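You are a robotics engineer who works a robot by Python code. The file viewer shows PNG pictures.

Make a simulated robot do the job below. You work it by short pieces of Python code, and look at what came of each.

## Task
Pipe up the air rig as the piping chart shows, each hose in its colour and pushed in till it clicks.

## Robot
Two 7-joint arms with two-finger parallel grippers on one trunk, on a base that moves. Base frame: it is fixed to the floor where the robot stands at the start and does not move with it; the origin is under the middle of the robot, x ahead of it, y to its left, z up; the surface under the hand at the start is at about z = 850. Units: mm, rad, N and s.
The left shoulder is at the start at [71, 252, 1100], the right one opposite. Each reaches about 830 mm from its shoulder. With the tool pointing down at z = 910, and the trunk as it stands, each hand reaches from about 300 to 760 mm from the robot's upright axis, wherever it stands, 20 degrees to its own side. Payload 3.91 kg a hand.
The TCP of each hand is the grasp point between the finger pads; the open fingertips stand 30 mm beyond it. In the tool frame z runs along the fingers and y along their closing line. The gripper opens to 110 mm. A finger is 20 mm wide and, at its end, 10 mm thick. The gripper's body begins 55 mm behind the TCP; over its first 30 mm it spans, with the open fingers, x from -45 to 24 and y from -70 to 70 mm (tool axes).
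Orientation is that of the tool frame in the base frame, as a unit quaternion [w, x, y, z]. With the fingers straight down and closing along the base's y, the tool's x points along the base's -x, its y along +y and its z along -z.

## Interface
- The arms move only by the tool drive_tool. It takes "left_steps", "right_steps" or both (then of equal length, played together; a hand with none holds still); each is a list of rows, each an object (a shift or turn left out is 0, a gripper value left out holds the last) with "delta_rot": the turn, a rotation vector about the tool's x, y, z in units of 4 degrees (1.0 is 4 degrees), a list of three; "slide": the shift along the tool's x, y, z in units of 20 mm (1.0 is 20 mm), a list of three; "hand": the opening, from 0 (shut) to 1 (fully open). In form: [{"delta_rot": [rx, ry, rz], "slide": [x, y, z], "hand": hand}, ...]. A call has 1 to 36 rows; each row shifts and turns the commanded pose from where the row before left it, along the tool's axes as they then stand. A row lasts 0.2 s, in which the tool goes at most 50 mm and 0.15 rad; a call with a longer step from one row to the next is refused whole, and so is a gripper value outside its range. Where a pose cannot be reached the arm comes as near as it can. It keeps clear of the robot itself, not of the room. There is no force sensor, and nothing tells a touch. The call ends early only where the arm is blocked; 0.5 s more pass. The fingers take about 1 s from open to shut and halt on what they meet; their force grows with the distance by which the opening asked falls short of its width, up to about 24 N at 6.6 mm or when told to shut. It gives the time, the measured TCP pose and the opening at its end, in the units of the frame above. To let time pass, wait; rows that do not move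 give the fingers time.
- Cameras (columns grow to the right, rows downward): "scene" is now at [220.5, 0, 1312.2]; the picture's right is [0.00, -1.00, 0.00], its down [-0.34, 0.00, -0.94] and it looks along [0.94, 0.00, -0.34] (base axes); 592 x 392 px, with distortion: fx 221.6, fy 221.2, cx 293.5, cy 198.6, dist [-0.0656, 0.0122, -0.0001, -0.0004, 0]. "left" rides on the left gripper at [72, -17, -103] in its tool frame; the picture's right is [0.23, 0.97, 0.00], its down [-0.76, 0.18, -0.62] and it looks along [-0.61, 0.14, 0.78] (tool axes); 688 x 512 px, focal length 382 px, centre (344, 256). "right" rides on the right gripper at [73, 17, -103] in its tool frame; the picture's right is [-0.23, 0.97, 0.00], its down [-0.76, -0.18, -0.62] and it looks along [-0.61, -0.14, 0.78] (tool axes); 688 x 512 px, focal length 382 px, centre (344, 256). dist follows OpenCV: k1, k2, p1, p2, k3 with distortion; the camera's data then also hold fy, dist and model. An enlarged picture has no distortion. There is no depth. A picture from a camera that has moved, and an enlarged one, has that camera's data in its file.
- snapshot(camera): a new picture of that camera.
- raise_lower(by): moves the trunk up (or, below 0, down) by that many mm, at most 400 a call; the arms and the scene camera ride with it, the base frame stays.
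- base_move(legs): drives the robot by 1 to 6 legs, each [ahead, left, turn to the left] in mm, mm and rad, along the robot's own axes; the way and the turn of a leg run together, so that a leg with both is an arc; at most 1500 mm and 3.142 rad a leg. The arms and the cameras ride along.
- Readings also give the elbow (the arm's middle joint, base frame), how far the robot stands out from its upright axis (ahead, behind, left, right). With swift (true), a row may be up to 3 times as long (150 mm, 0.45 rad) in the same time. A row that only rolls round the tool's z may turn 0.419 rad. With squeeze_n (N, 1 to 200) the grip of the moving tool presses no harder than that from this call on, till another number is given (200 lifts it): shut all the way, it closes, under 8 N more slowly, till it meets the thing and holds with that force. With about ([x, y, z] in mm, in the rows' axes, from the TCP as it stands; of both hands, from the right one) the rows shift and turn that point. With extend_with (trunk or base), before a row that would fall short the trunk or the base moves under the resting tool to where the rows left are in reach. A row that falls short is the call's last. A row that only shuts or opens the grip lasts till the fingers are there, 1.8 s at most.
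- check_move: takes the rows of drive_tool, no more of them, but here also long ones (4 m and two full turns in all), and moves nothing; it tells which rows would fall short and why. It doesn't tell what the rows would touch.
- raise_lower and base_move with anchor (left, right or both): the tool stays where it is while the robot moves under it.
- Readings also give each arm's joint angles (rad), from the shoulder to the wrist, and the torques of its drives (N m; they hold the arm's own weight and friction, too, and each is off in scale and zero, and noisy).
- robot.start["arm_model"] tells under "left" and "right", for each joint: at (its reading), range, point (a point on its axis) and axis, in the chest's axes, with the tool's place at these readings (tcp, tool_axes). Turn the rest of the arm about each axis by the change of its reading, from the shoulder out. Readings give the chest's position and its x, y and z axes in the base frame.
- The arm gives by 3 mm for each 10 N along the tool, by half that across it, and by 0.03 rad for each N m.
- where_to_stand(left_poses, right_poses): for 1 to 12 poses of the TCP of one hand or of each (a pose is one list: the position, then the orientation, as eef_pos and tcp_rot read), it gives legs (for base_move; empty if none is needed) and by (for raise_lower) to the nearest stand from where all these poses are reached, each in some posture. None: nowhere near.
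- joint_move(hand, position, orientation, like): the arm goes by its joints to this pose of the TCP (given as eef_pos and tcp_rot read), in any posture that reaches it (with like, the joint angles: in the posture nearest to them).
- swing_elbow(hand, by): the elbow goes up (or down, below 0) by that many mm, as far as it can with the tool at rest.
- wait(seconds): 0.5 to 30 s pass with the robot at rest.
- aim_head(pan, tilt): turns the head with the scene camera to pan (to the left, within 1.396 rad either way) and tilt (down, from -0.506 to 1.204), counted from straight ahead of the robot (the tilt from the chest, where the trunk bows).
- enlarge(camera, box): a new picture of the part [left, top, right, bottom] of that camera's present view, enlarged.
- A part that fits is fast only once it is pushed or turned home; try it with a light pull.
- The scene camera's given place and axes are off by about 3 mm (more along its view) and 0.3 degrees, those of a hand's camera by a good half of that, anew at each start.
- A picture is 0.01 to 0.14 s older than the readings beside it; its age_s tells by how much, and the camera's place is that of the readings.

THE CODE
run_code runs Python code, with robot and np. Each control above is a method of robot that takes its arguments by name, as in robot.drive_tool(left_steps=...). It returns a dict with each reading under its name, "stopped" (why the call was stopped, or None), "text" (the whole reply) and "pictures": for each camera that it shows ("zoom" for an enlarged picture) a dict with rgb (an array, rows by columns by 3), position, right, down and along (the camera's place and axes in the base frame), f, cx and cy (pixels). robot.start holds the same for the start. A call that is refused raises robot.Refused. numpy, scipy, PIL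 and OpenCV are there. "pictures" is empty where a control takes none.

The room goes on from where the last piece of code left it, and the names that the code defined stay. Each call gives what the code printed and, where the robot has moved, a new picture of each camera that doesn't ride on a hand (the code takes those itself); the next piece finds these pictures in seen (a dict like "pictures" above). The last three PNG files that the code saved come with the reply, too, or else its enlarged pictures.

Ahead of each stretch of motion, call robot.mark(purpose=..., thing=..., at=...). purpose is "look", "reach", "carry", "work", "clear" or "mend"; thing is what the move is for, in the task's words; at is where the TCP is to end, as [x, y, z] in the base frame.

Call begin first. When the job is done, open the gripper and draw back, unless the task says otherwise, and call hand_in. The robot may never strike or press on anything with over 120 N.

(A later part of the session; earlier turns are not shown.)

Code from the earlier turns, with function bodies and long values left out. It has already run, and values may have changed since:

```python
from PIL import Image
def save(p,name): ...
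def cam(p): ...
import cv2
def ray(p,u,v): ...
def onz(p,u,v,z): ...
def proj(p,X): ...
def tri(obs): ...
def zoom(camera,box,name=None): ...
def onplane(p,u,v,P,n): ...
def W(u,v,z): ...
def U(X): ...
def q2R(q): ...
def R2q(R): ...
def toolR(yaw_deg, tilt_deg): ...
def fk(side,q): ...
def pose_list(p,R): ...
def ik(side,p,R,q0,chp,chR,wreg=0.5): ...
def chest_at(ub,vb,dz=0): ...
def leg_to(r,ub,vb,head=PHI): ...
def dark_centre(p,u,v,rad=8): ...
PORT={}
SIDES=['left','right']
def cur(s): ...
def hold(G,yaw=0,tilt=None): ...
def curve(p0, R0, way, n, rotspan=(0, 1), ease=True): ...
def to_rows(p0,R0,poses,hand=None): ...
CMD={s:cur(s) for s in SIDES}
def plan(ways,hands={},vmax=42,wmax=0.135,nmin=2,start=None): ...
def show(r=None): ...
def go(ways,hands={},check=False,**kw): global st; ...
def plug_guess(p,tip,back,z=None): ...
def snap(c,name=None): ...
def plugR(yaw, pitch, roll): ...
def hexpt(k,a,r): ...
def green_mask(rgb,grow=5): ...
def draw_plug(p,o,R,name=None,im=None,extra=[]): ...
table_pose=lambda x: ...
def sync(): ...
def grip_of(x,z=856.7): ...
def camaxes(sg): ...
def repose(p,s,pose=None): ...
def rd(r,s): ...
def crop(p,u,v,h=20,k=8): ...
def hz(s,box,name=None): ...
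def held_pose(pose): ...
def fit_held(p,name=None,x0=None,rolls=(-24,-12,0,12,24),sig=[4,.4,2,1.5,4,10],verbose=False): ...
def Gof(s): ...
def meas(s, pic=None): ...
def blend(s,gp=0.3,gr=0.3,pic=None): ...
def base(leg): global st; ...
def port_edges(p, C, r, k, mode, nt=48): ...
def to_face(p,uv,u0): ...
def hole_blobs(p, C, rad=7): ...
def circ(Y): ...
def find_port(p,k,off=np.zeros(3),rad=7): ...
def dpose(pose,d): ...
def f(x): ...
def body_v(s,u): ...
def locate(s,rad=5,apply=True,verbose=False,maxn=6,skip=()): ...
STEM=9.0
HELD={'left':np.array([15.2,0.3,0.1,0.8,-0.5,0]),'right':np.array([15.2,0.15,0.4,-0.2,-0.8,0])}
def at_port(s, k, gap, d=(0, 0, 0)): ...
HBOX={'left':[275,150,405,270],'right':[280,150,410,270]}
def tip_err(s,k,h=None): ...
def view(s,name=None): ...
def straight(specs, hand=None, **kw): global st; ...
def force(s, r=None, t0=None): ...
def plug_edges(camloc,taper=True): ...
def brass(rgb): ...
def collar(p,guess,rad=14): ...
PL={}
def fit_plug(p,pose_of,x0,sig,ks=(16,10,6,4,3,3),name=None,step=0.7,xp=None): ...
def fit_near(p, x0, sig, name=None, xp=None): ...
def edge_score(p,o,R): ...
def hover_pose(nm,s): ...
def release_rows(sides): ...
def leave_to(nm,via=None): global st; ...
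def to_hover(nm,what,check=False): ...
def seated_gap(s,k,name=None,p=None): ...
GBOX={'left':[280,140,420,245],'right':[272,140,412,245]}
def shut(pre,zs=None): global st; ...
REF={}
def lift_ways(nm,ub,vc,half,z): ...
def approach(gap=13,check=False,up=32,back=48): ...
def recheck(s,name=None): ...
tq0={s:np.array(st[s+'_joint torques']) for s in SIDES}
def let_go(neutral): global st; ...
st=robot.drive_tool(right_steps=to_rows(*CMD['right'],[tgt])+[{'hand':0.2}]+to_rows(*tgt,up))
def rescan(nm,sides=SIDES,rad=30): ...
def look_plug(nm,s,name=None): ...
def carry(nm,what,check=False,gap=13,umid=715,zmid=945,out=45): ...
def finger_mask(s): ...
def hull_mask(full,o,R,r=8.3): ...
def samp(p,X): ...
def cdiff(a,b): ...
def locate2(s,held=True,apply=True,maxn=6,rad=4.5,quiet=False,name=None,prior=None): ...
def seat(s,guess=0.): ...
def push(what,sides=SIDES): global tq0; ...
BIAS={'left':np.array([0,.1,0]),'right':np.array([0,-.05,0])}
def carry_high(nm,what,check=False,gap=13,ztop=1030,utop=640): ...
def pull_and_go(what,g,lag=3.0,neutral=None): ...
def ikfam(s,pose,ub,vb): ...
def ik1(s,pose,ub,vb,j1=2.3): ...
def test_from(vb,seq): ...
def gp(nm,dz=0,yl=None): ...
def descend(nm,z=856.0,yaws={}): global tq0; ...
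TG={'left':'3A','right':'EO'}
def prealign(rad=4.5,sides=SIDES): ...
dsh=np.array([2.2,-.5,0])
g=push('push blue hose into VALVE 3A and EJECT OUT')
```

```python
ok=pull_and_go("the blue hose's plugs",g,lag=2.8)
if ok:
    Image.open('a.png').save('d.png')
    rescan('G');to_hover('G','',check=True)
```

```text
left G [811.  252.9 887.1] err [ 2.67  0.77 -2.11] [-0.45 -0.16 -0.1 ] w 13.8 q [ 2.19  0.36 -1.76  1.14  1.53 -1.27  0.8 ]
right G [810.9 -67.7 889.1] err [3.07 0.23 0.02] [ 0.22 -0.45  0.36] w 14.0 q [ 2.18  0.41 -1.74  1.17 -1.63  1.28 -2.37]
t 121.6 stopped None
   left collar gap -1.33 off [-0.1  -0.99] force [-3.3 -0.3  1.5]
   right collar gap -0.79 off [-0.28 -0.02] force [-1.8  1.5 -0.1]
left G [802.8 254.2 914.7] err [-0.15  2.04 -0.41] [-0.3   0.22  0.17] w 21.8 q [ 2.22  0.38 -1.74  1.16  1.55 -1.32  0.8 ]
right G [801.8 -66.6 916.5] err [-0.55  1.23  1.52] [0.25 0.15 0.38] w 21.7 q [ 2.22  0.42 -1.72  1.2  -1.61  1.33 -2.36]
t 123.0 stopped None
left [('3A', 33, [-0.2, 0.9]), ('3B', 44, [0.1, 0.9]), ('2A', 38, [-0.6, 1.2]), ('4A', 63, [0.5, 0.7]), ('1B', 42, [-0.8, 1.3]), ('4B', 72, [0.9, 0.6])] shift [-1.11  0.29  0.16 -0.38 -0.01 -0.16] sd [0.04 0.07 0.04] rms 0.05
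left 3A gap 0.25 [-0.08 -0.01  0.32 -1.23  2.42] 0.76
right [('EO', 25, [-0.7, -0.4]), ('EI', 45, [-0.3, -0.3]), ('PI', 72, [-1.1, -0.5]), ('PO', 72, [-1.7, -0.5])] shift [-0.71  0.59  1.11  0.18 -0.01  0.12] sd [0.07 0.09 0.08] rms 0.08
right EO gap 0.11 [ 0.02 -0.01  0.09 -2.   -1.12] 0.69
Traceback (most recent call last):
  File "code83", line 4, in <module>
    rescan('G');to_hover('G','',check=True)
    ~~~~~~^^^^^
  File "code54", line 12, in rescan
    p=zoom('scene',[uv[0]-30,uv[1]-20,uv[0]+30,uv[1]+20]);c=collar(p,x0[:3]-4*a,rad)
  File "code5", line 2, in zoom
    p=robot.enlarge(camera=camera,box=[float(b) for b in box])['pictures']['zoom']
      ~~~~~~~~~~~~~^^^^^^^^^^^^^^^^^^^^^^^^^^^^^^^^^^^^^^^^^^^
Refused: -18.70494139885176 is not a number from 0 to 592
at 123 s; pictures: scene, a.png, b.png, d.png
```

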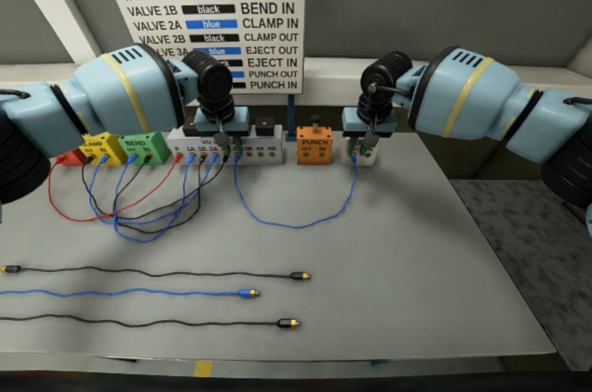

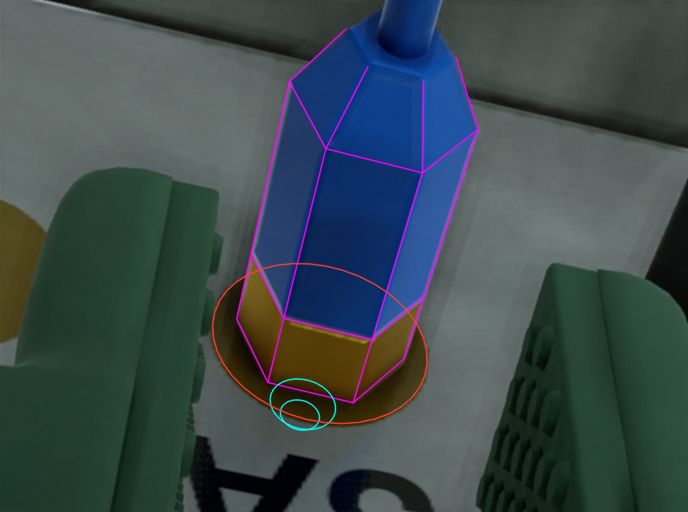

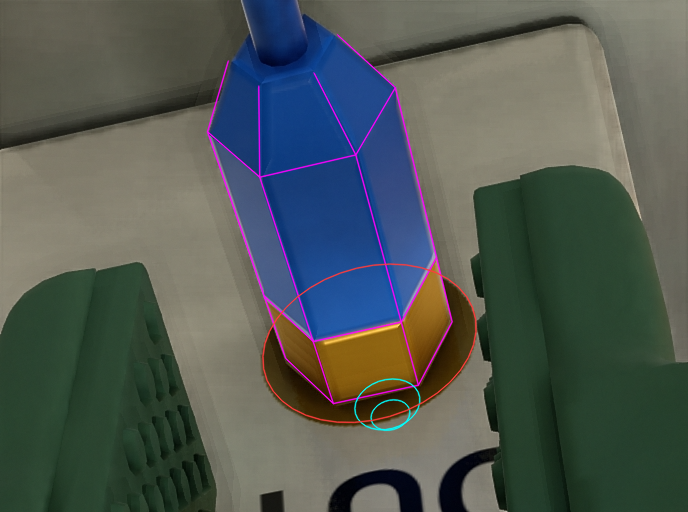

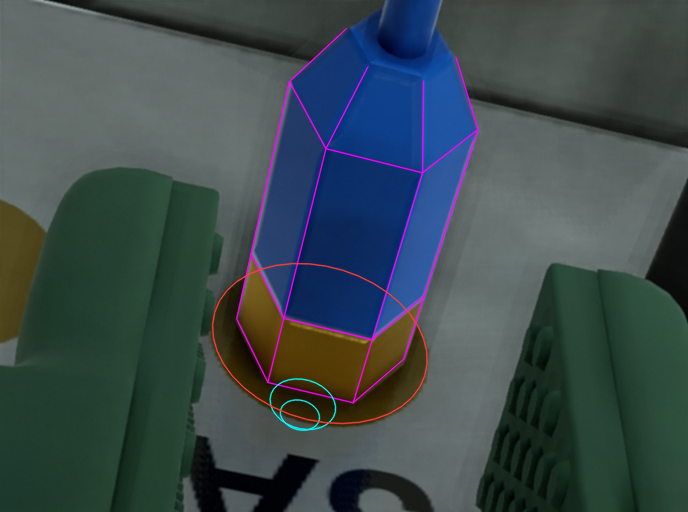

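```python
for nm in 'GHI':
    PL[nm,'left'][:2]+=[3.2,-3.5];PL[nm,'right'][:2]+=[4,-7]
to_hover('G','',check=True)
to_hover('G','third black hose, both plugs')
for s_,fn in [('left','a.png'),('right','b.png')]:
    print(blend(s_,.5,.2));look_plug('G',s_,fn)
```

```text
18 rows: every row is in reach
left G [492.3 676.3 909.9] err [-0.32 -0.09 -1.09] [ 0.25 -0.01  0.19] w 21.8 q [ 2.46  1.65 -1.84  1.97  1.33 -1.76  1.87]
right G [498.5  84.4 909.2] err [-0.47 -1.69 -1.79] [ 0.02 -0.14  0.19] w 21.7 q [ 2.36  0.12 -1.75  1.88 -1.32  1.62  0.14]
t 127.0 stopped None
(array([-1. ,  0.2, -0.6]), array([ 0.25, -0.01,  0.18]))
G left [491.48 690.68 856.5   90.54  -0.01 -10.57] was [492.5 690.8 856.5  90.9] 0.95
(array([-1. , -1. , -1.3]), array([ 0.03, -0.09,  0.18]))
G right [490.99  70.96 856.5  -90.58  -0.    17.85] was [498.9  71.6 856.5 -89.9] 0.94
at 127 s; pictures: scene, a.png, b.png
```

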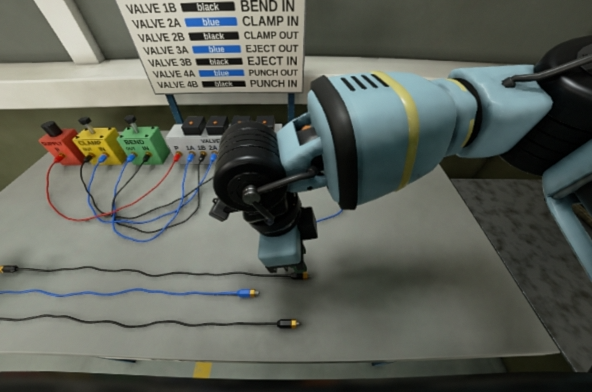

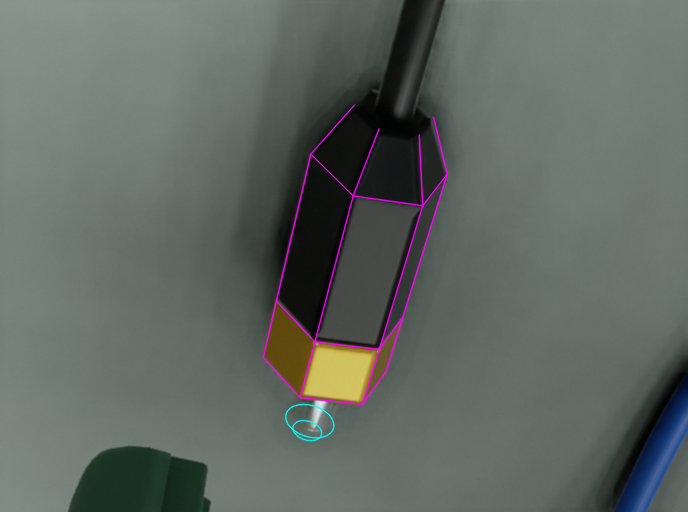

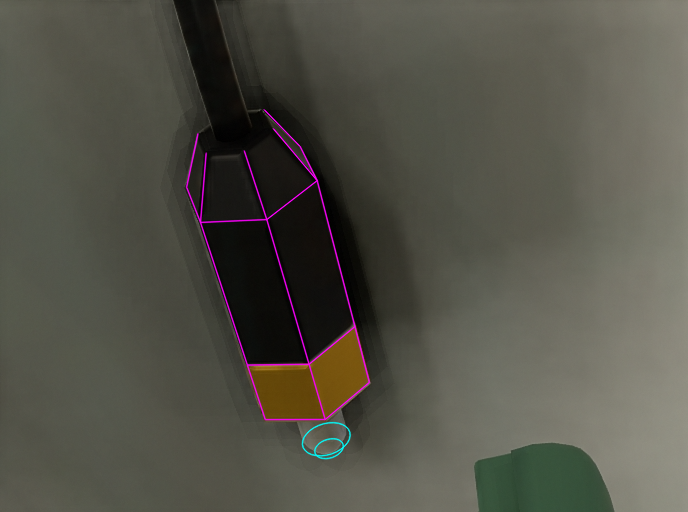

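```python
pre=descend('G',856.0)
```

```text
left G [490.6 674.7 857.6] err [-0.83 -1.61  1.51] [0.38 0.17 0.59] w 21.8 q [ 2.35  1.65 -1.91  1.97  1.27 -1.6   1.92]
right G [493.5  84.4 856.3] err [ 2.38 -1.02  0.31] [-0.03  0.09  0.19] w 21.6 q [ 2.27  0.1  -1.83  1.9  -1.43  1.55  0.19]
t 128.1 stopped None
left plug in grip frame [16.73 -0.93 -1.74  0.05 -0.13 -8.42] 0.92 reading z 857.9 force [ 0.4  0.4 -2. ]
right plug in grip frame [13.49 -1.37  0.91 -0.05 -0.18 16.72] 0.93 reading z 856.3 force [-0.8  0.3 -0.4]
at 128 s; pictures: scene, a.png, b.png
```

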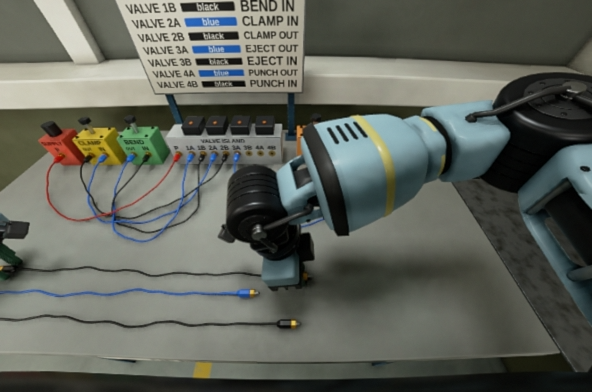

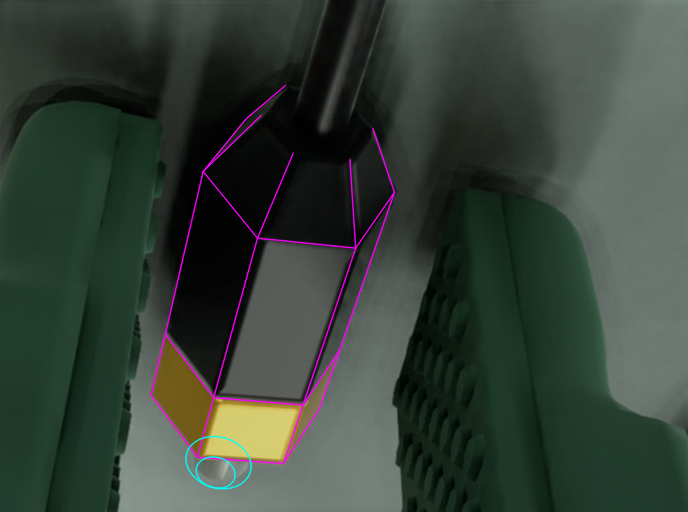

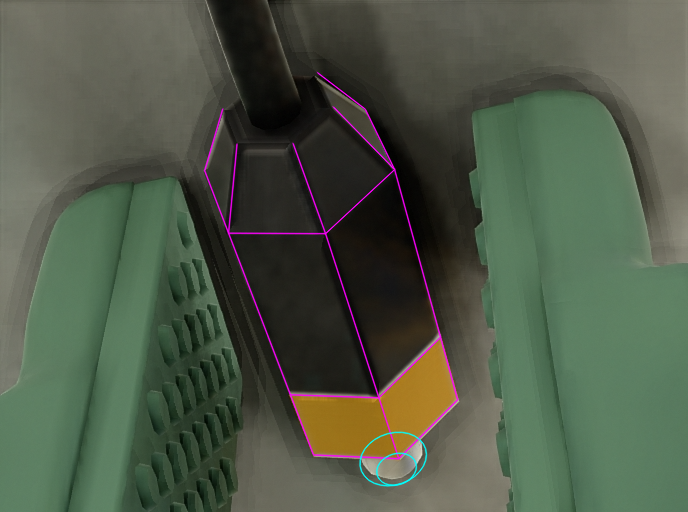

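```python
def shut(pre,zs,dz={}):
    global st
    rows={}
    for s in SIDES:
        t=(CMD[s][0]+[0,0,dz.get(s,0)],CMD[s][1]);rows[s+'_steps']=(to_rows(*CMD[s],[t]) if dz else [])+[{'hand':0.}];CMD[s]=t
    st=robot.drive_tool(**rows);show()
    for s,fn in [('left','a.png'),('right','b.png')]:
        p=hz(s,GBOX[s]);z=zs[s]
        x,q_,n_=fit_near(p,[pre[s][0]-(z+dz.get(s,0)-pre[s][2])*1.07,0.1 if s=='left' else -.1,z,0,0,pre[s][5]],[3,.3,.03,.7,.5,5],fn)
        xf=fit_plug(p,held_pose(p['pose']),x,[5,.5,5,1,.3,5],ks=(4,3,3))[0]
        print(s,'held',x.round(2),q_,'free z',xf[2].round(1));HELD[s]=x;REF[s]=p
shut(pre,{'left':0.7,'right':0.8},{'left':-1.1})
TG={'left':'3B','right':'EI'}
carry_high('G','',check=True,utop=610,ztop=1020)
```

```text
left G [490.6 674.6 857.6] err [-0.93 -1.64  2.71] [0.22 0.15 0.59] w 14.0 q [ 2.35  1.65 -1.91  1.97  1.27 -1.6   1.92]
right G [490.6  84.8 855.6] err [-0.64 -0.62 -0.39] [-0.   -0.05  0.3 ] w 14.1 q [ 2.27  0.1  -1.83  1.9  -1.43  1.55  0.19]
t 128.7 stopped None
left held [14.87 -0.19  0.7   0.03 -0.49 -6.12] 0.96 free z -0.2
right held [14.4  -0.14  0.8  -0.06 -0.19 18.94] 0.93 free z 1.3
23 rows: every row is in reach
at 129 s; pictures: scene, a.png, b.png
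```

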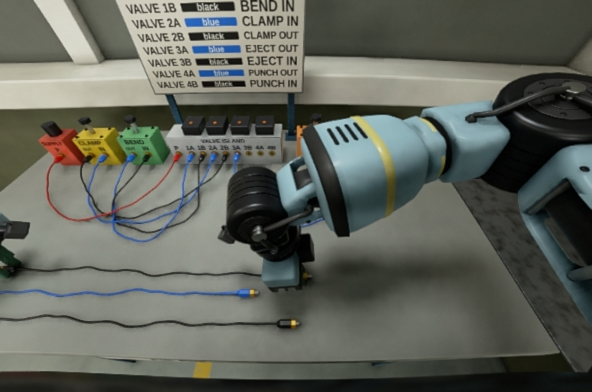

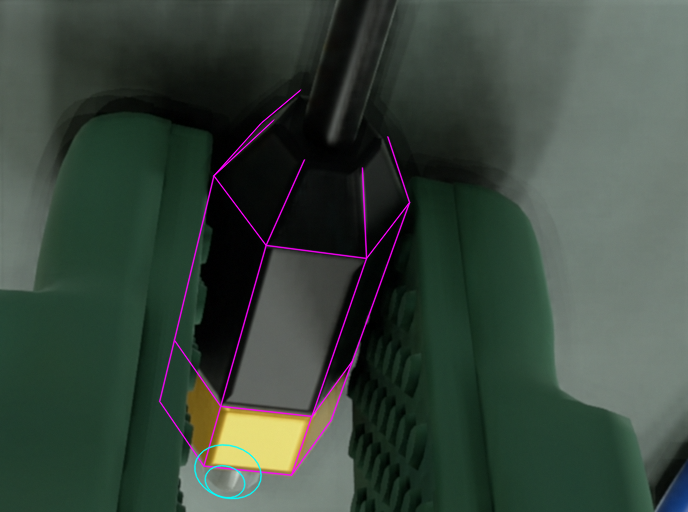

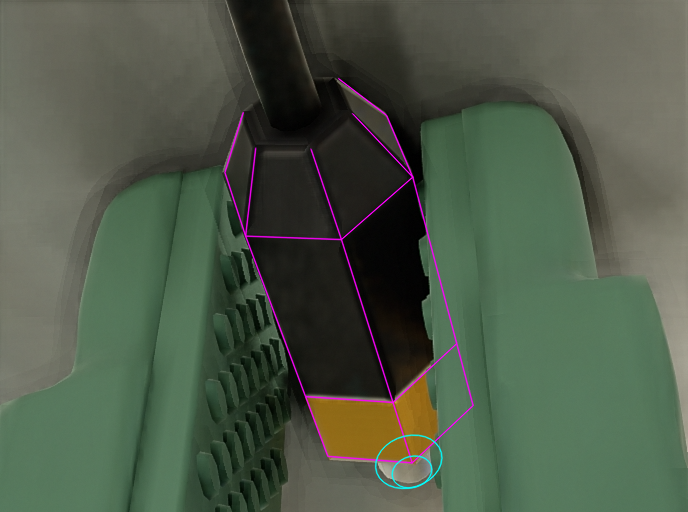

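```python
HELD['left']+=[.43,0,-.4,0,0,0]
def high_ways(nm,gap=13,ztop=1020,utop=610,ends=None):
    ways={}
    for s,sg in [('left',1),('right',-1)]:
        G0=Gof(s);y0=PL[nm,s][3];pv=PORT[TG[s]][1];e=(ends or {}).get(s);f=0.08
        if e is not None: pv=e[1]
        w1=np.array([G0[0]+3,G0[1]+f*(pv-G0[1]),G0[2]+38]);top=np.array([utop,G0[1]+.75*(pv-G0[1]),ztop])
        ways[s]=[hold(w1,y0*.87),hold(top,y0*.2)]+([at_port(s,TG[s],48,(0,0,42)),at_port(s,TG[s],gap+8,(0,0,3)),at_port(s,TG[s],gap)] if e is None else [hold(e,0)])
    return ways
def spans(ways):
    n=len(plan(ways)['left_steps']);ps={s:[CMD[s]]+curve(*CMD[s],ways[s],n) for s in SIDES}
    rear=lambda s,P_:(lambda o,R:o-32*R[:,0])(*held_pose(P_)(HELD[s]))
    print('span',[int(np.linalg.norm(rear('left',a)-rear('right',b))) for a,b in zip(ps['left'],ps['right'])])
    print('z',[int(a[0][2]) for a in ps['left']],[int(a[0][2]) for a in ps['right']])
ways=high_ways('G');spans(ways)
```

```text
span [556, 549, 542, 533, 524, 514, 503, 492, 481, 468, 455, 441, 425, 410, 396, 381, 366, 353, 343, 336, 332, 332, 332, 332]
z [880, 893, 908, 921, 935, 950, 965, 981, 997, 1011, 1024, 1034, 1042, 1045, 1044, 1036, 1023, 1007, 990, 974, 958, 940, 922, 915] [881, 893, 907, 921, 936, 953, 971, 989, 1007, 1023, 1035, 1043, 1045, 1041, 1032, 1020, 1005, 990, 975, 961, 947, 931, 919, 914]
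at 129 s; pictures: none, as the robot has not moved
```

```python
robot.mark(purpose="carry",thing="black hose to VALVE 3B and EJECT IN",at=[float(x) for x in ways['right'][-1][0]])
go(ways)
prealign(6)
```

```text
left G [799.3 221.2 888.8] err [ 3.2   0.62 -0.4 ] [0.18 0.21 0.56] w 14.0 q [ 2.2   0.3  -1.77  1.15  1.52 -1.29  0.88]
right G [ 799.7 -111.1  887.7] err [ 2.57  0.78 -1.12] [0.08 0.   0.23] w 14.1 q [ 2.15  0.52 -1.69  1.25 -1.67  1.31 -2.4 ]
t 133.8 stopped None
reading [ 2.7 -0.  -0.2]
left [('3B', 26, [0.5, -2.2]), ('4A', 30, [-0.7, -2.6])] shift [ 3.14 -0.05 -0.08 -0.1  -0.    0.09] sd [0.25 0.11 0.18] rms 0.04
left held now [15.24 -0.02  0.3   0.58 -0.73 -4.46] 0.83 change [-0.06  0.18 -0.    0.54 -0.24  1.66]
(array([-0.86, -0.01, -0.08]), array([0.09, 0.  ]))
reading [ 1.8  0.3 -0.1]
right [('EI', 24, [-0.7, -0.6]), ('EO', 29, [-0.3, -0.6]), ('PI', 35, [1.0, -0.9])] shift [ 1.2   0.61 -0.29 -0.18 -0.   -0.3 ] sd [0.24 0.08 0.18] rms 0.06
right held now [14.36 -0.22  0.8  -0.27 -0.25 19.3 ] 0.97 change [-0.03 -0.08  0.   -0.22 -0.06  0.35]
(array([-2.8 ,  0.49, -0.29]), array([-0.3,  0. ]))
at 134 s; pictures: scene, a.png, b.png
```

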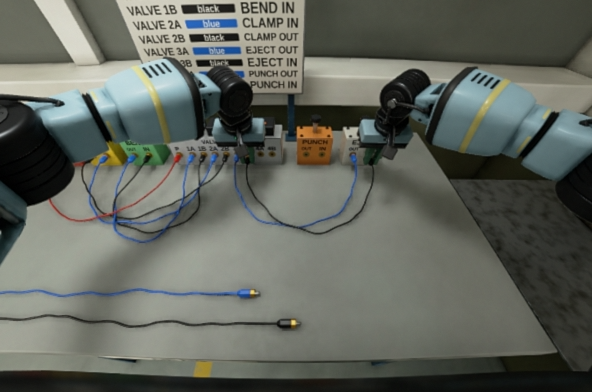

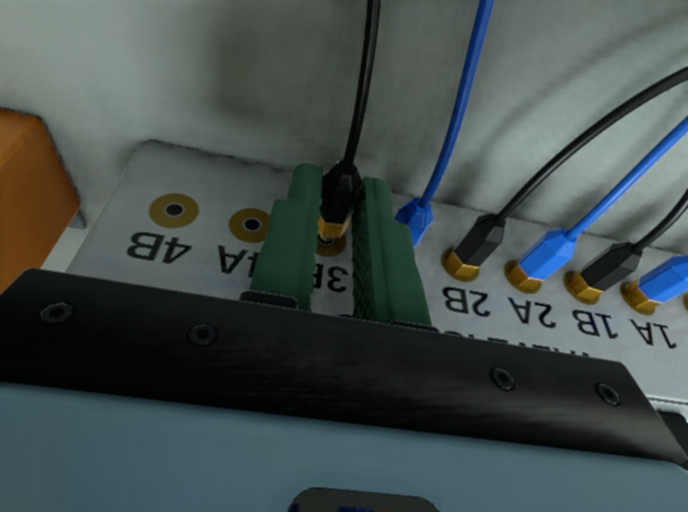

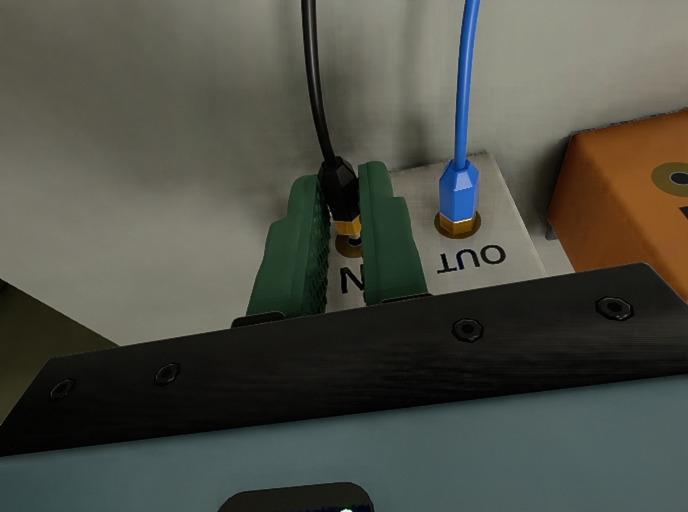

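```python
for s_ in SIDES: locate2(s_);print(tip_err(s_,TG[s_]))
def push(what,sides=SIDES):
    global tq0
    tq0={s:np.array(st[s+'_joint torques']) for s in SIDES}
    robot.mark(purpose="work",thing=what,at=[float(x) for x in at_port(sides[-1],TG[sides[-1]],0)[0]])
    g0={s:STEM-tip_err(s,TG[s])[0][0] for s in sides}
    straight({s:[at_port(s,TG[s],min(g,g0[s]-.2*(i+1)),BIAS[s]) for i,g in enumerate((11.5,10,8,5,1.5,-2,-5.5,-8.5,-10.5))] for s in sides})
    g={s:seat(s) for s in sides}
    for s,fn in [('left','a.png'),('right','b.png')]:
        if s in sides: recheck(s);hz(s,HBOX[s],fn)
    return g
if max(np.abs(tip_err(s,TG[s])[0][1:]).max() for s in SIDES)<1.2:
    g=push('push black hose into VALVE 3B and EJECT IN')
```

```text
left [('3B', 25, [-0.0, 0.0]), ('4A', 47, [-0.0, -0.0]), ('2B', 31, [-0.4, -0.2]), ('4B', 72, [0.0, 0.0]), ('2A', 33, [-0.6, -0.3]), ('1B', 36, [-1.0, -0.3])] shift [-0.34 -0.16  0.31  0.36 -0.01  0.32] sd [0.07 0.05 0.06] rms 0.06
(array([-1.19, -0.03,  0.24]), array([0.41, 0.01]))
right [('EI', 25, [0.0, 0.0]), ('EO', 43, [-0.0, 0.1]), ('PI', 38, [0.0, 0.0])] shift [-0.1   0.01  0.04 -0.03 -0.   -0.04] sd [0.21 0.07 0.16] rms 0.06
(array([-2.91,  0.49, -0.25]), array([-0.35,  0.  ]))
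left G [808.8 220.6 890.1] err [-10.19   0.04   1.  ] [0.04 1.59 0.23] w 14.0 q [ 2.17  0.26 -1.75  1.03  1.55 -1.31  0.78]
right G [ 812.3 -112.4  889.1] err [-7.77 -0.56  0.38] [0.09 1.29 0.6 ] w 14.1 q [ 2.14  0.46 -1.68  1.11 -1.64  1.32 -2.49]
t 136.0 stopped None
   left collar gap 0.24 off [-0.11  0.28] force [21.3 -3.   2.4]
   right collar gap -1.48 off [ 0.04 -0.96] force [16.5  0.9  3.3]
left held now [15.21 -0.02  0.3   0.43 -0.69 -4.77] 0.84 change [-0.09  0.18 -0.    0.4  -0.19  1.35]
right held now [14.25 -0.22  0.8  -0.34 -0.53 19.66] 0.97 change [-0.15 -0.09 -0.   -0.28 -0.34  0.71]
at 136 s; pictures: scene, a.png, b.png
```

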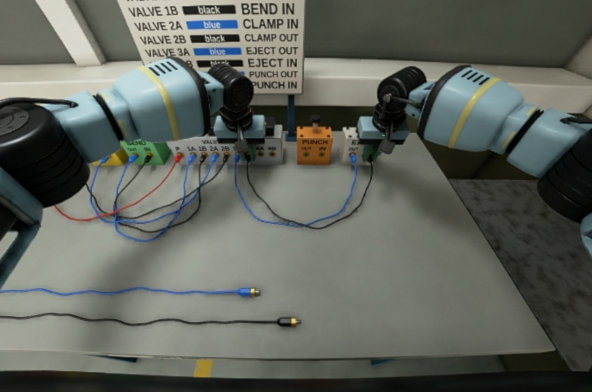

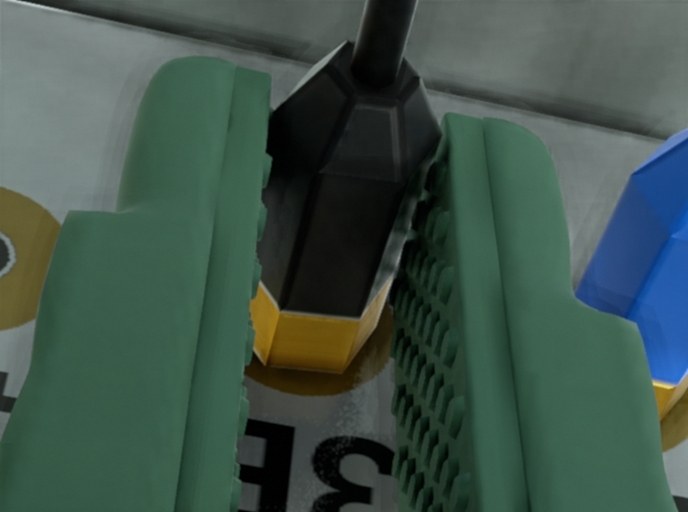

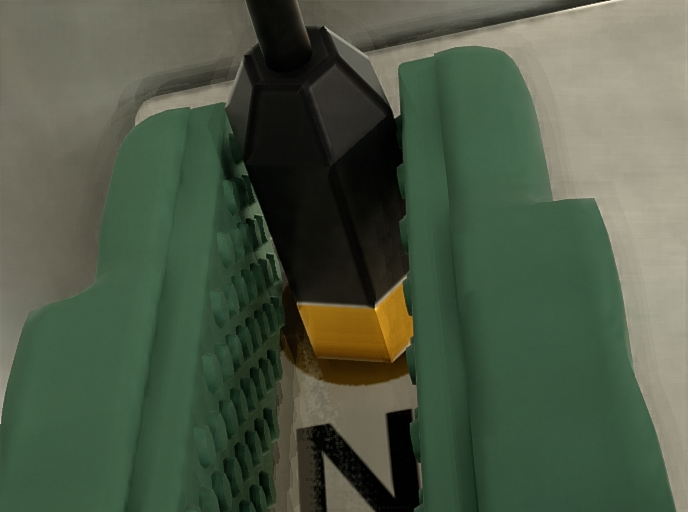

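```python
ok=pull_and_go("the black hose's plugs",g,lag=2.9)
ZW=zoom('scene',[195,50,305,170],'c.png');ZW2=zoom('scene',[335,50,445,170],'d.png')
def draw_box(p,s,name):
    im=p['rgb'].copy();P_,R=CMD[s]
    for y in (-63,63):
        pts=proj(p,np.array([P_+R@np.array(v) for v in [(24,y,-55),(24,y,-85),(-45,y,-85),(-45,y,-55)]]));cv2.polylines(im,[pts.astype(np.int32)],True,(255,0,0),1)
        pts=proj(p,np.array([P_+R@np.array(v) for v in [(0,y,-85),(0,y,-250)]]));cv2.polylines(im,[pts.astype(np.int32)],False,(255,255,0),1)
    Image.fromarray(im).save(name)
draw_box(ZW,'left','c.png');draw_box(ZW2,'right','d.png')
```

```text
left G [809.2 222.1 888.2] err [ 3.09  1.7  -1.1 ] [-0.29 -0.2   0.15] w 14.0 q [ 2.18  0.3  -1.75  1.11  1.52 -1.28  0.84]
right G [ 811.6 -111.6  888.7] err [ 2.99  0.25 -0.12] [0.04 0.12 0.47] w 14.1 q [ 2.15  0.49 -1.68  1.18 -1.66  1.31 -2.44]
t 136.8 stopped None
   left collar gap 0.19 off [-0.11  0.06] force [-5.2  0.2  1.3]
   right collar gap -1.43 off [ 0.03 -1.21] force [-1.8  1.5  0.9]
left G [800.  221.  915.9] err [-1.08  0.76  0.6 ] [-0.29 -0.2   0.15] w 22.2 q [ 2.25  0.31 -1.76  1.16  1.56 -1.31  0.86]
right G [ 802.8 -113.7  915.5] err [-0.85 -2.    0.58] [ 0.3 -0.2  0.6] w 21.8 q [ 2.19  0.52 -1.66  1.23 -1.64  1.35 -2.43]
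t 138.2 stopped None
left [('4A', 42, [0.4, -0.9]), ('2B', 24, [-0.3, -0.4]), ('4B', 59, [0.6, -1.0]), ('2A', 27, [-0.4, -0.3]), ('1B', 33, [-0.5, -0.2]), ('1A', 35, [-0.4, -0.0])] shift [-0.87  0.11  1.6  -0.41 -0.01 -0.15] sd [0.07 0.07 0.08] rms 0.08
left 3B gap 0.25 [ 0.09 -0.    0.06 -0.24 -7.85] 0.82
right [('EI', 17, [1.5, 0.6]), ('EO', 35, [0.9, 0.6]), ('PI', 65, [-0.1, 0.9])] shift [-1.33 -1.3   0.68  0.03 -0.    0.1 ] sd [0.36 0.09 0.35] rms 0.06
right EI gap 0.23 [ 0.13 -0.    0.04 -1.52 19.04] 0.95
at 138 s; pictures: scene, b.png, c.png, d.png
```

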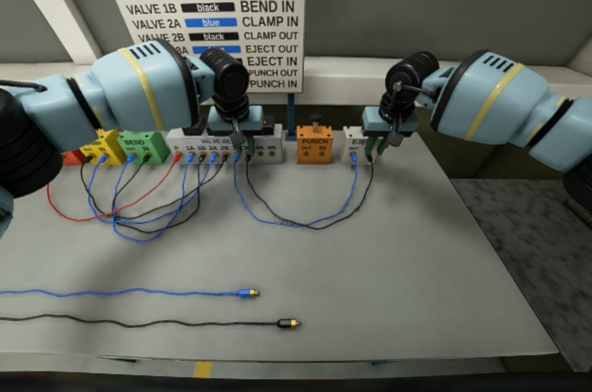

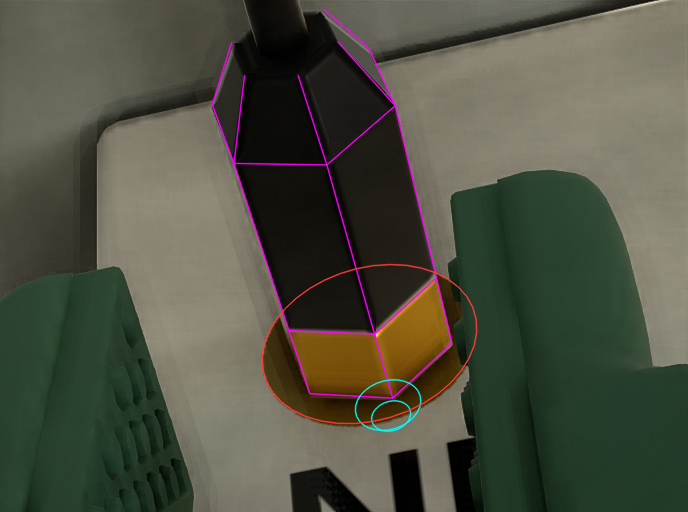

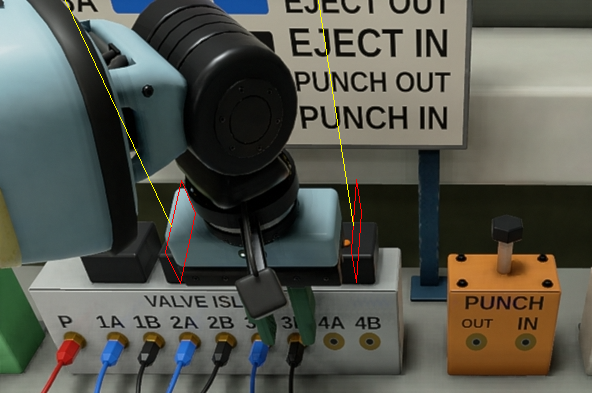

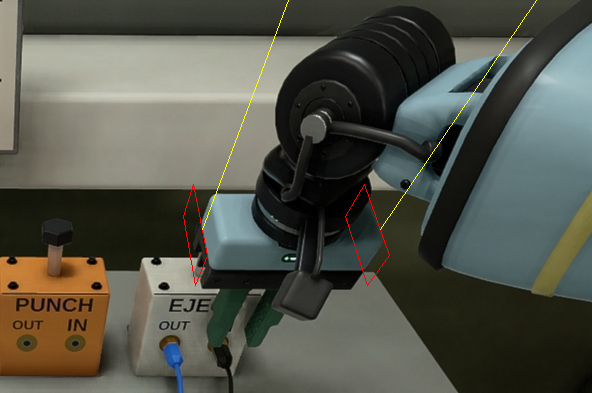

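```python
rescan('H',['right']);PL['H','right'][:2]+=[0,-2]
to_hover('H','',check=True)
to_hover('H','fourth blue hose, both plugs')
for s_,fn in [('left','a.png'),('right','b.png')]:
    print(blend(s_,.5,.2));look_plug('H',s_,fn)
```

```text
H right [456.7 170.3 856.5 -89.1] was [460.  165.8 856.5 -89.2] 0.87
20 rows: every row is in reach
left G [446.9 773.5 911.3] err [-0.49  1.18  0.31] [ 0.24 -0.02  0.12] w 22.2 q [ 2.48  1.81 -1.79  1.79  1.25 -1.74  1.53]
right G [455.4 181.7 912.9] err [-1.2  -1.23  1.91] [ 0.2  -0.08  0.9 ] w 21.8 q [ 2.3  -0.17 -1.65  1.69 -1.33  1.69  0.24]
t 143.4 stopped None
(array([-0.3,  0.4,  0.7]), array([ 0.25, -0.05,  0.09]))
H left [445.73 785.57 856.5   90.94  -0.01  -3.37] was [447.2 786.7 856.5  91.1] 0.87
(array([-0.6, -1.2,  1.9]), array([0.19, 0.02, 0.91]))
H right [458.7  167.15 856.5  -89.45  -0.01   0.67] was [456.7 168.3 856.5 -89.1] 0.99
at 143 s; pictures: scene, c.png, a.png, b.png
```

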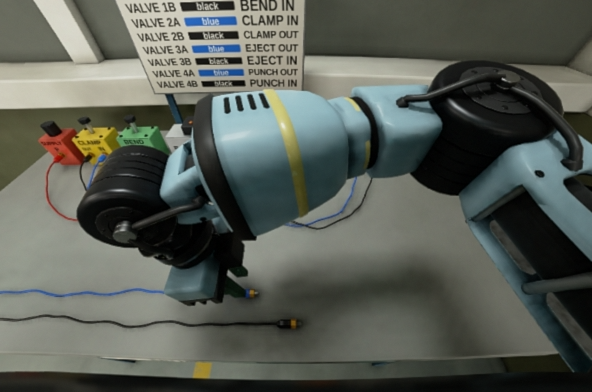

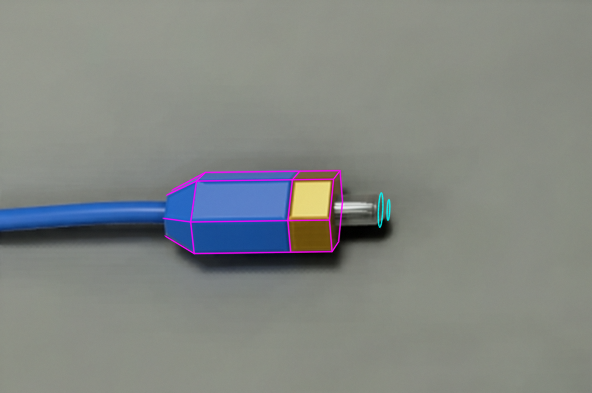

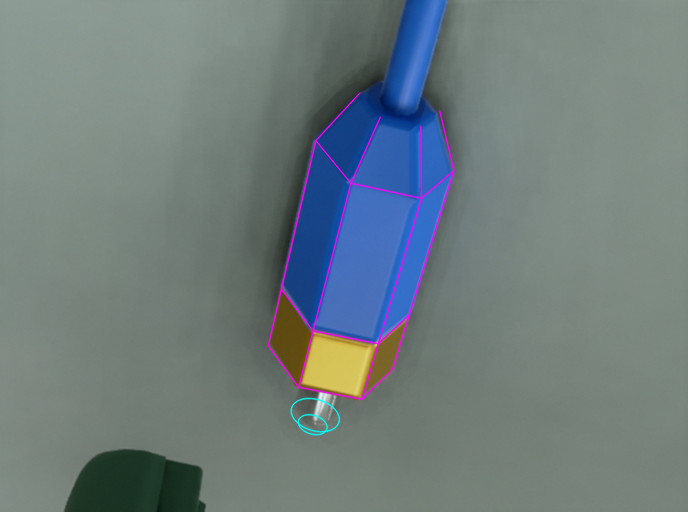

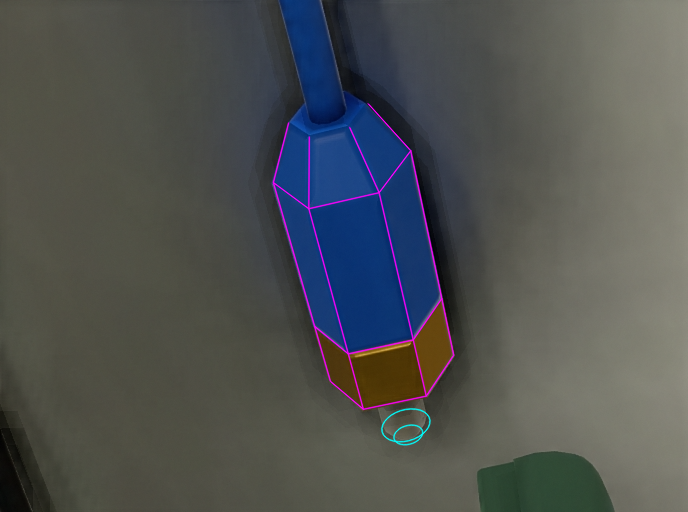

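```python
pre=descend('H',855.8)
```

```text
left G [445.4 770.9 855.6] err [-0.56 -0.28 -0.19] [ 0.24 -0.02  0.26] w 22.2 q [ 2.48  1.82 -1.96  1.8   1.21 -1.58  1.58]
right G [459.5 180.8 855.9] err [ 0.84 -0.88  0.11] [0.17 0.   0.65] w 21.8 q [ 2.2  -0.18 -1.75  1.68 -1.42  1.61  0.25]
t 144.7 stopped None
left plug in grip frame [16.35 -0.18 -0.14  0.3  -0.06 -1.3 ] 0.77 reading z 856.1 force [ 0.  -0.1 -0.7]
right plug in grip frame [12.74 -0.82  1.68 -0.12 -0.18 -0.97] 0.88 reading z 855.8 force [-0.2  0.3 -0.4]
at 145 s; pictures: scene, a.png, b.png
```

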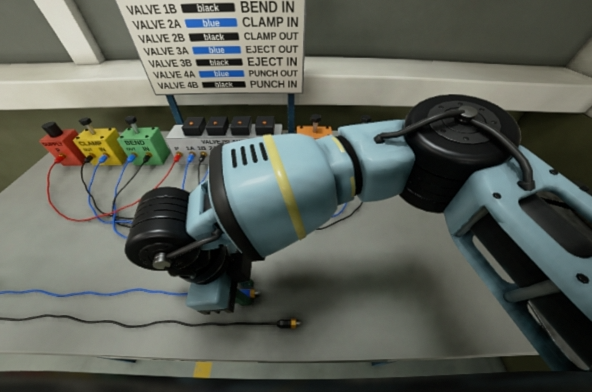

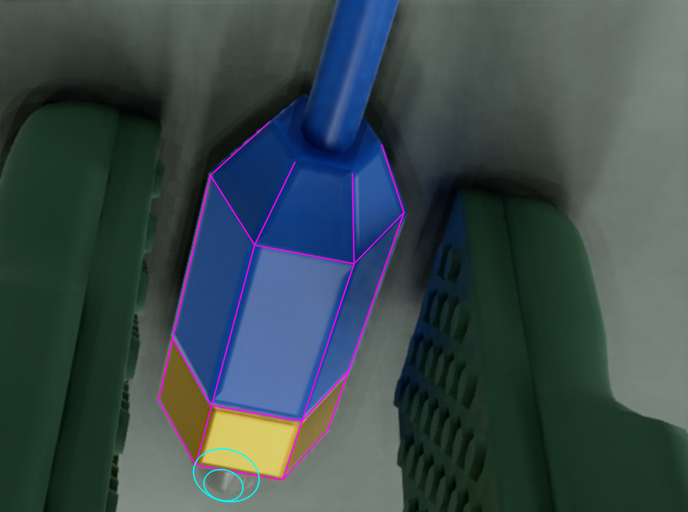

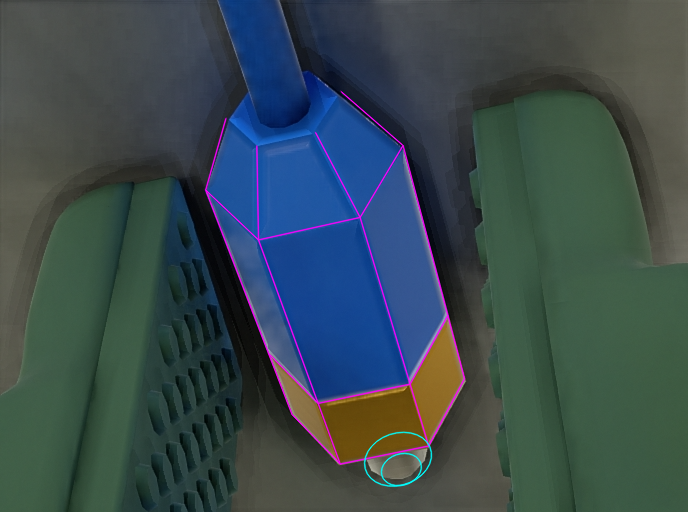

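```python
shut(pre,{'left':1.0,'right':1.3})
TG={'left':'4A','right':'PO'}
def close_ways(nm,gap=15,ztop=1055,utop=610):
    ways={};vc=(PORT[TG['left']][1]+PORT[TG['right']][1])/2
    for s,sg in [('left',1),('right',-1)]:
        G0=Gof(s);y0=PL[nm,s][3];pv=PORT[TG[s]][1]
        w1=np.array([G0[0]+3,G0[1]+.08*(pv-G0[1]),G0[2]+38]);top=np.array([utop,vc+55+sg*135,ztop])
        ways[s]=[hold(w1,y0*.87),hold(top,y0*.15),at_port(s,TG[s],60,(0,sg*16,55)),at_port(s,TG[s],gap+9,(0,sg*1.5,4)),at_port(s,TG[s],gap)]
    return ways
ways=close_ways('H');spans(ways);go(ways,check=True)
def clearance(ways):
    n=len(plan(ways)['left_steps']);ps={s:curve(*CMD[s],ways[s],n) for s in SIDES};out=[]
    def pts(s,P_):
        sg=-1 if s=='left' else 1
        V=[(x,y,z) for x in np.linspace(-45,24,5) for y in np.linspace(-57,57,7) for z in (-55,-90)]+[(72+a,sg*17+b,-103+c) for a in (-25,25) for b in (-25,25) for c in (-25,25)]+[(a,b,z) for a in (-55,0,55) for b in (-45,45) for z in (-130,-190,-235)]
        return P_[0]+np.array(V)@P_[1].T
    for a,b in zip(ps['left'],ps['right']): out.append(int(np.linalg.norm(pts('left',a)[:,None]-pts('right',b)[None],axis=2).min()))
    print('clearance',out)
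clearance(ways)
```

```text
left G [445.4 770.9 855.6] err [-0.56 -0.28 -0.19] [ 0.24 -0.02  0.26] w 13.7 q [ 2.48  1.82 -1.96  1.8   1.21 -1.58  1.58]
right G [459.5 180.7 855.9] err [ 0.87 -0.98  0.11] [0.17 0.   0.65] w 13.9 q [ 2.2  -0.18 -1.75  1.68 -1.42  1.61  0.25]
t 145.2 stopped None
left held [15.22 -0.16  1.   -0.24 -0.35  0.83] 0.92 free z 0.8
right held [13.09  0.04  1.3   0.03 -0.42  0.1 ] 0.87 free z 0.8
span [553, 543, 530, 516, 502, 488, 473, 458, 443, 427, 410, 392, 372, 350, 324, 299, 276, 255, 235, 214, 195, 177, 162, 149, 139, 131, 126]
z [881, 893, 907, 920, 933, 947, 962, 978, 995, 1011, 1026, 1041, 1054, 1065, 1073, 1078, 1080, 1076, 1062, 1043, 1021, 999, 978, 959, 938, 922, 914] [881, 893, 906, 920, 935, 951, 969, 989, 1008, 1027, 1045, 1060, 1072, 1079, 1080, 1074, 1062, 1045, 1026, 1007, 989, 972, 957, 941, 928, 919, 914]
26 rows: every row is in reach
clearance [307, 290, 272, 256, 241, 228, 216, 206, 198, 192, 187, 182, 178, 170, 157, 148, 131, 111, 92, 74, 59, 47, 37, 28, 18, 12]
at 145 s; pictures: scene, a.png, b.png
```

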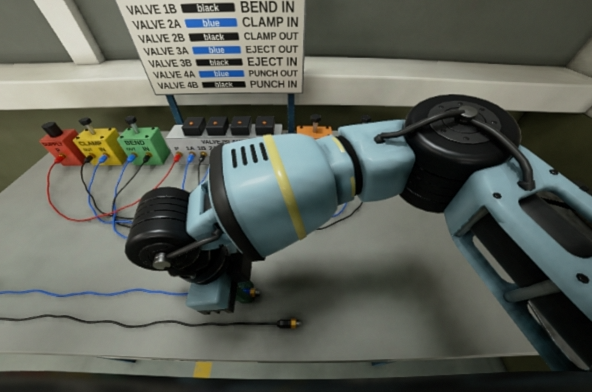

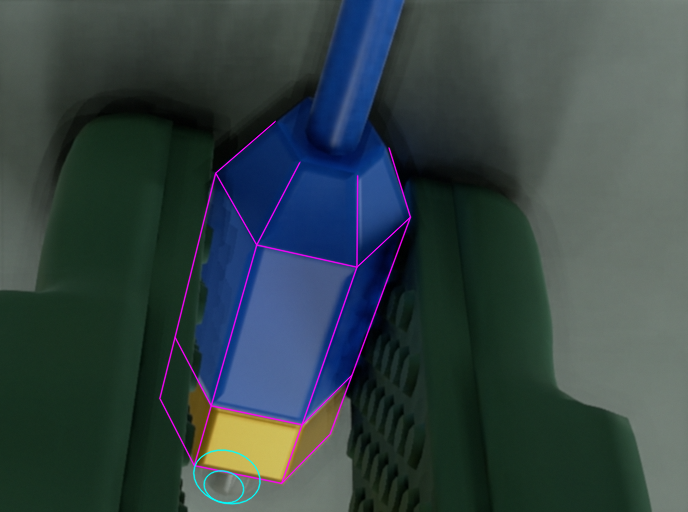

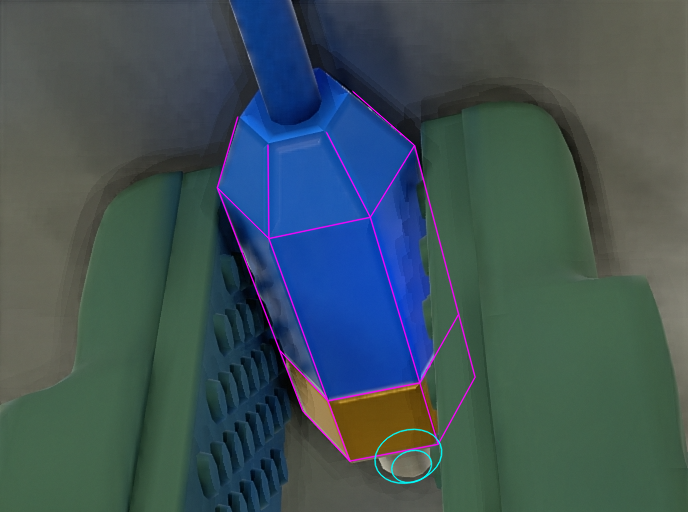

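```python
ways['right'][-2]=at_port('right','PO',27,(0,-7,4));ways['right'][-1]=at_port('right','PO',18,(0,-4,0))
robot.mark(purpose="carry",thing="blue hose to VALVE 4A and PUNCH OUT",at=[float(x) for x in ways['right'][-1][0]])
go(ways)
for s_ in SIDES: locate2(s_,rad=6,quiet=True)
prealign()
zoom('scene',[215,60,365,200],'c.png');
```

```text
left G [793.  187.6 887.4] err [-1.4  -0.83 -1.25] [ 0.23 -0.16  0.18] w 13.8 q [ 2.18  0.24 -1.74  1.13  1.49 -1.31  0.92]
right G [794.2  58.9 885.5] err [ 0.74  1.4  -2.84] [ 0.02 -0.12  0.31] w 13.9 q [ 2.12  0.13 -1.63  1.03 -1.74  1.37 -2.22]
t 150.9 stopped None
reading [-1.6 -0.4 -0.2]
left [('4A', 29, [0.0, 0.0]), ('4B', 45, [-0.1, -0.0]), ('3A', 41, [-0.1, 0.0]), ('2B', 38, [-0.1, -0.1]), ('PO', 40, [0.0, -0.0]), ('2A', 36, [-0.1, -0.1])] shift [-0.05  0.03  0.05  0.01 -0.    0.  ] sd [0.04 0.05 0.04] rms 0.07
left held now [15.14 -0.03  1.    0.24 -0.8   0.41] 0.8 change [-0.08  0.13 -0.    0.48 -0.45 -0.42]
(array([-5.75, -0.44, -1.19]), array([0.1 , 0.01]))
reading [-1.3  0.7  0.5]
right [('PO', 24, [0.0, 0.0]), ('PI', 18, [0.2, -0.1]), ('4B', 72, [0.1, 0.0]), ('EO', 39, [-0.0, -0.0]), ('4A', 35, [0.0, -0.0]), ('EI', 33, [-0.0, -0.1])] shift [ 0.04 -0.11 -0.02 -0.   -0.    0.02] sd [0.04 0.05 0.04] rms 0.08
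right held now [13.07  0.09  1.3   0.12 -0.59  0.79] 0.93 change [-0.02  0.05 -0.    0.09 -0.18  0.68]
(array([-6.61, -2.82, -2.52]), array([-0.05,  0.  ]))
at 151 s; pictures: scene, a.png, b.png, c.png
```

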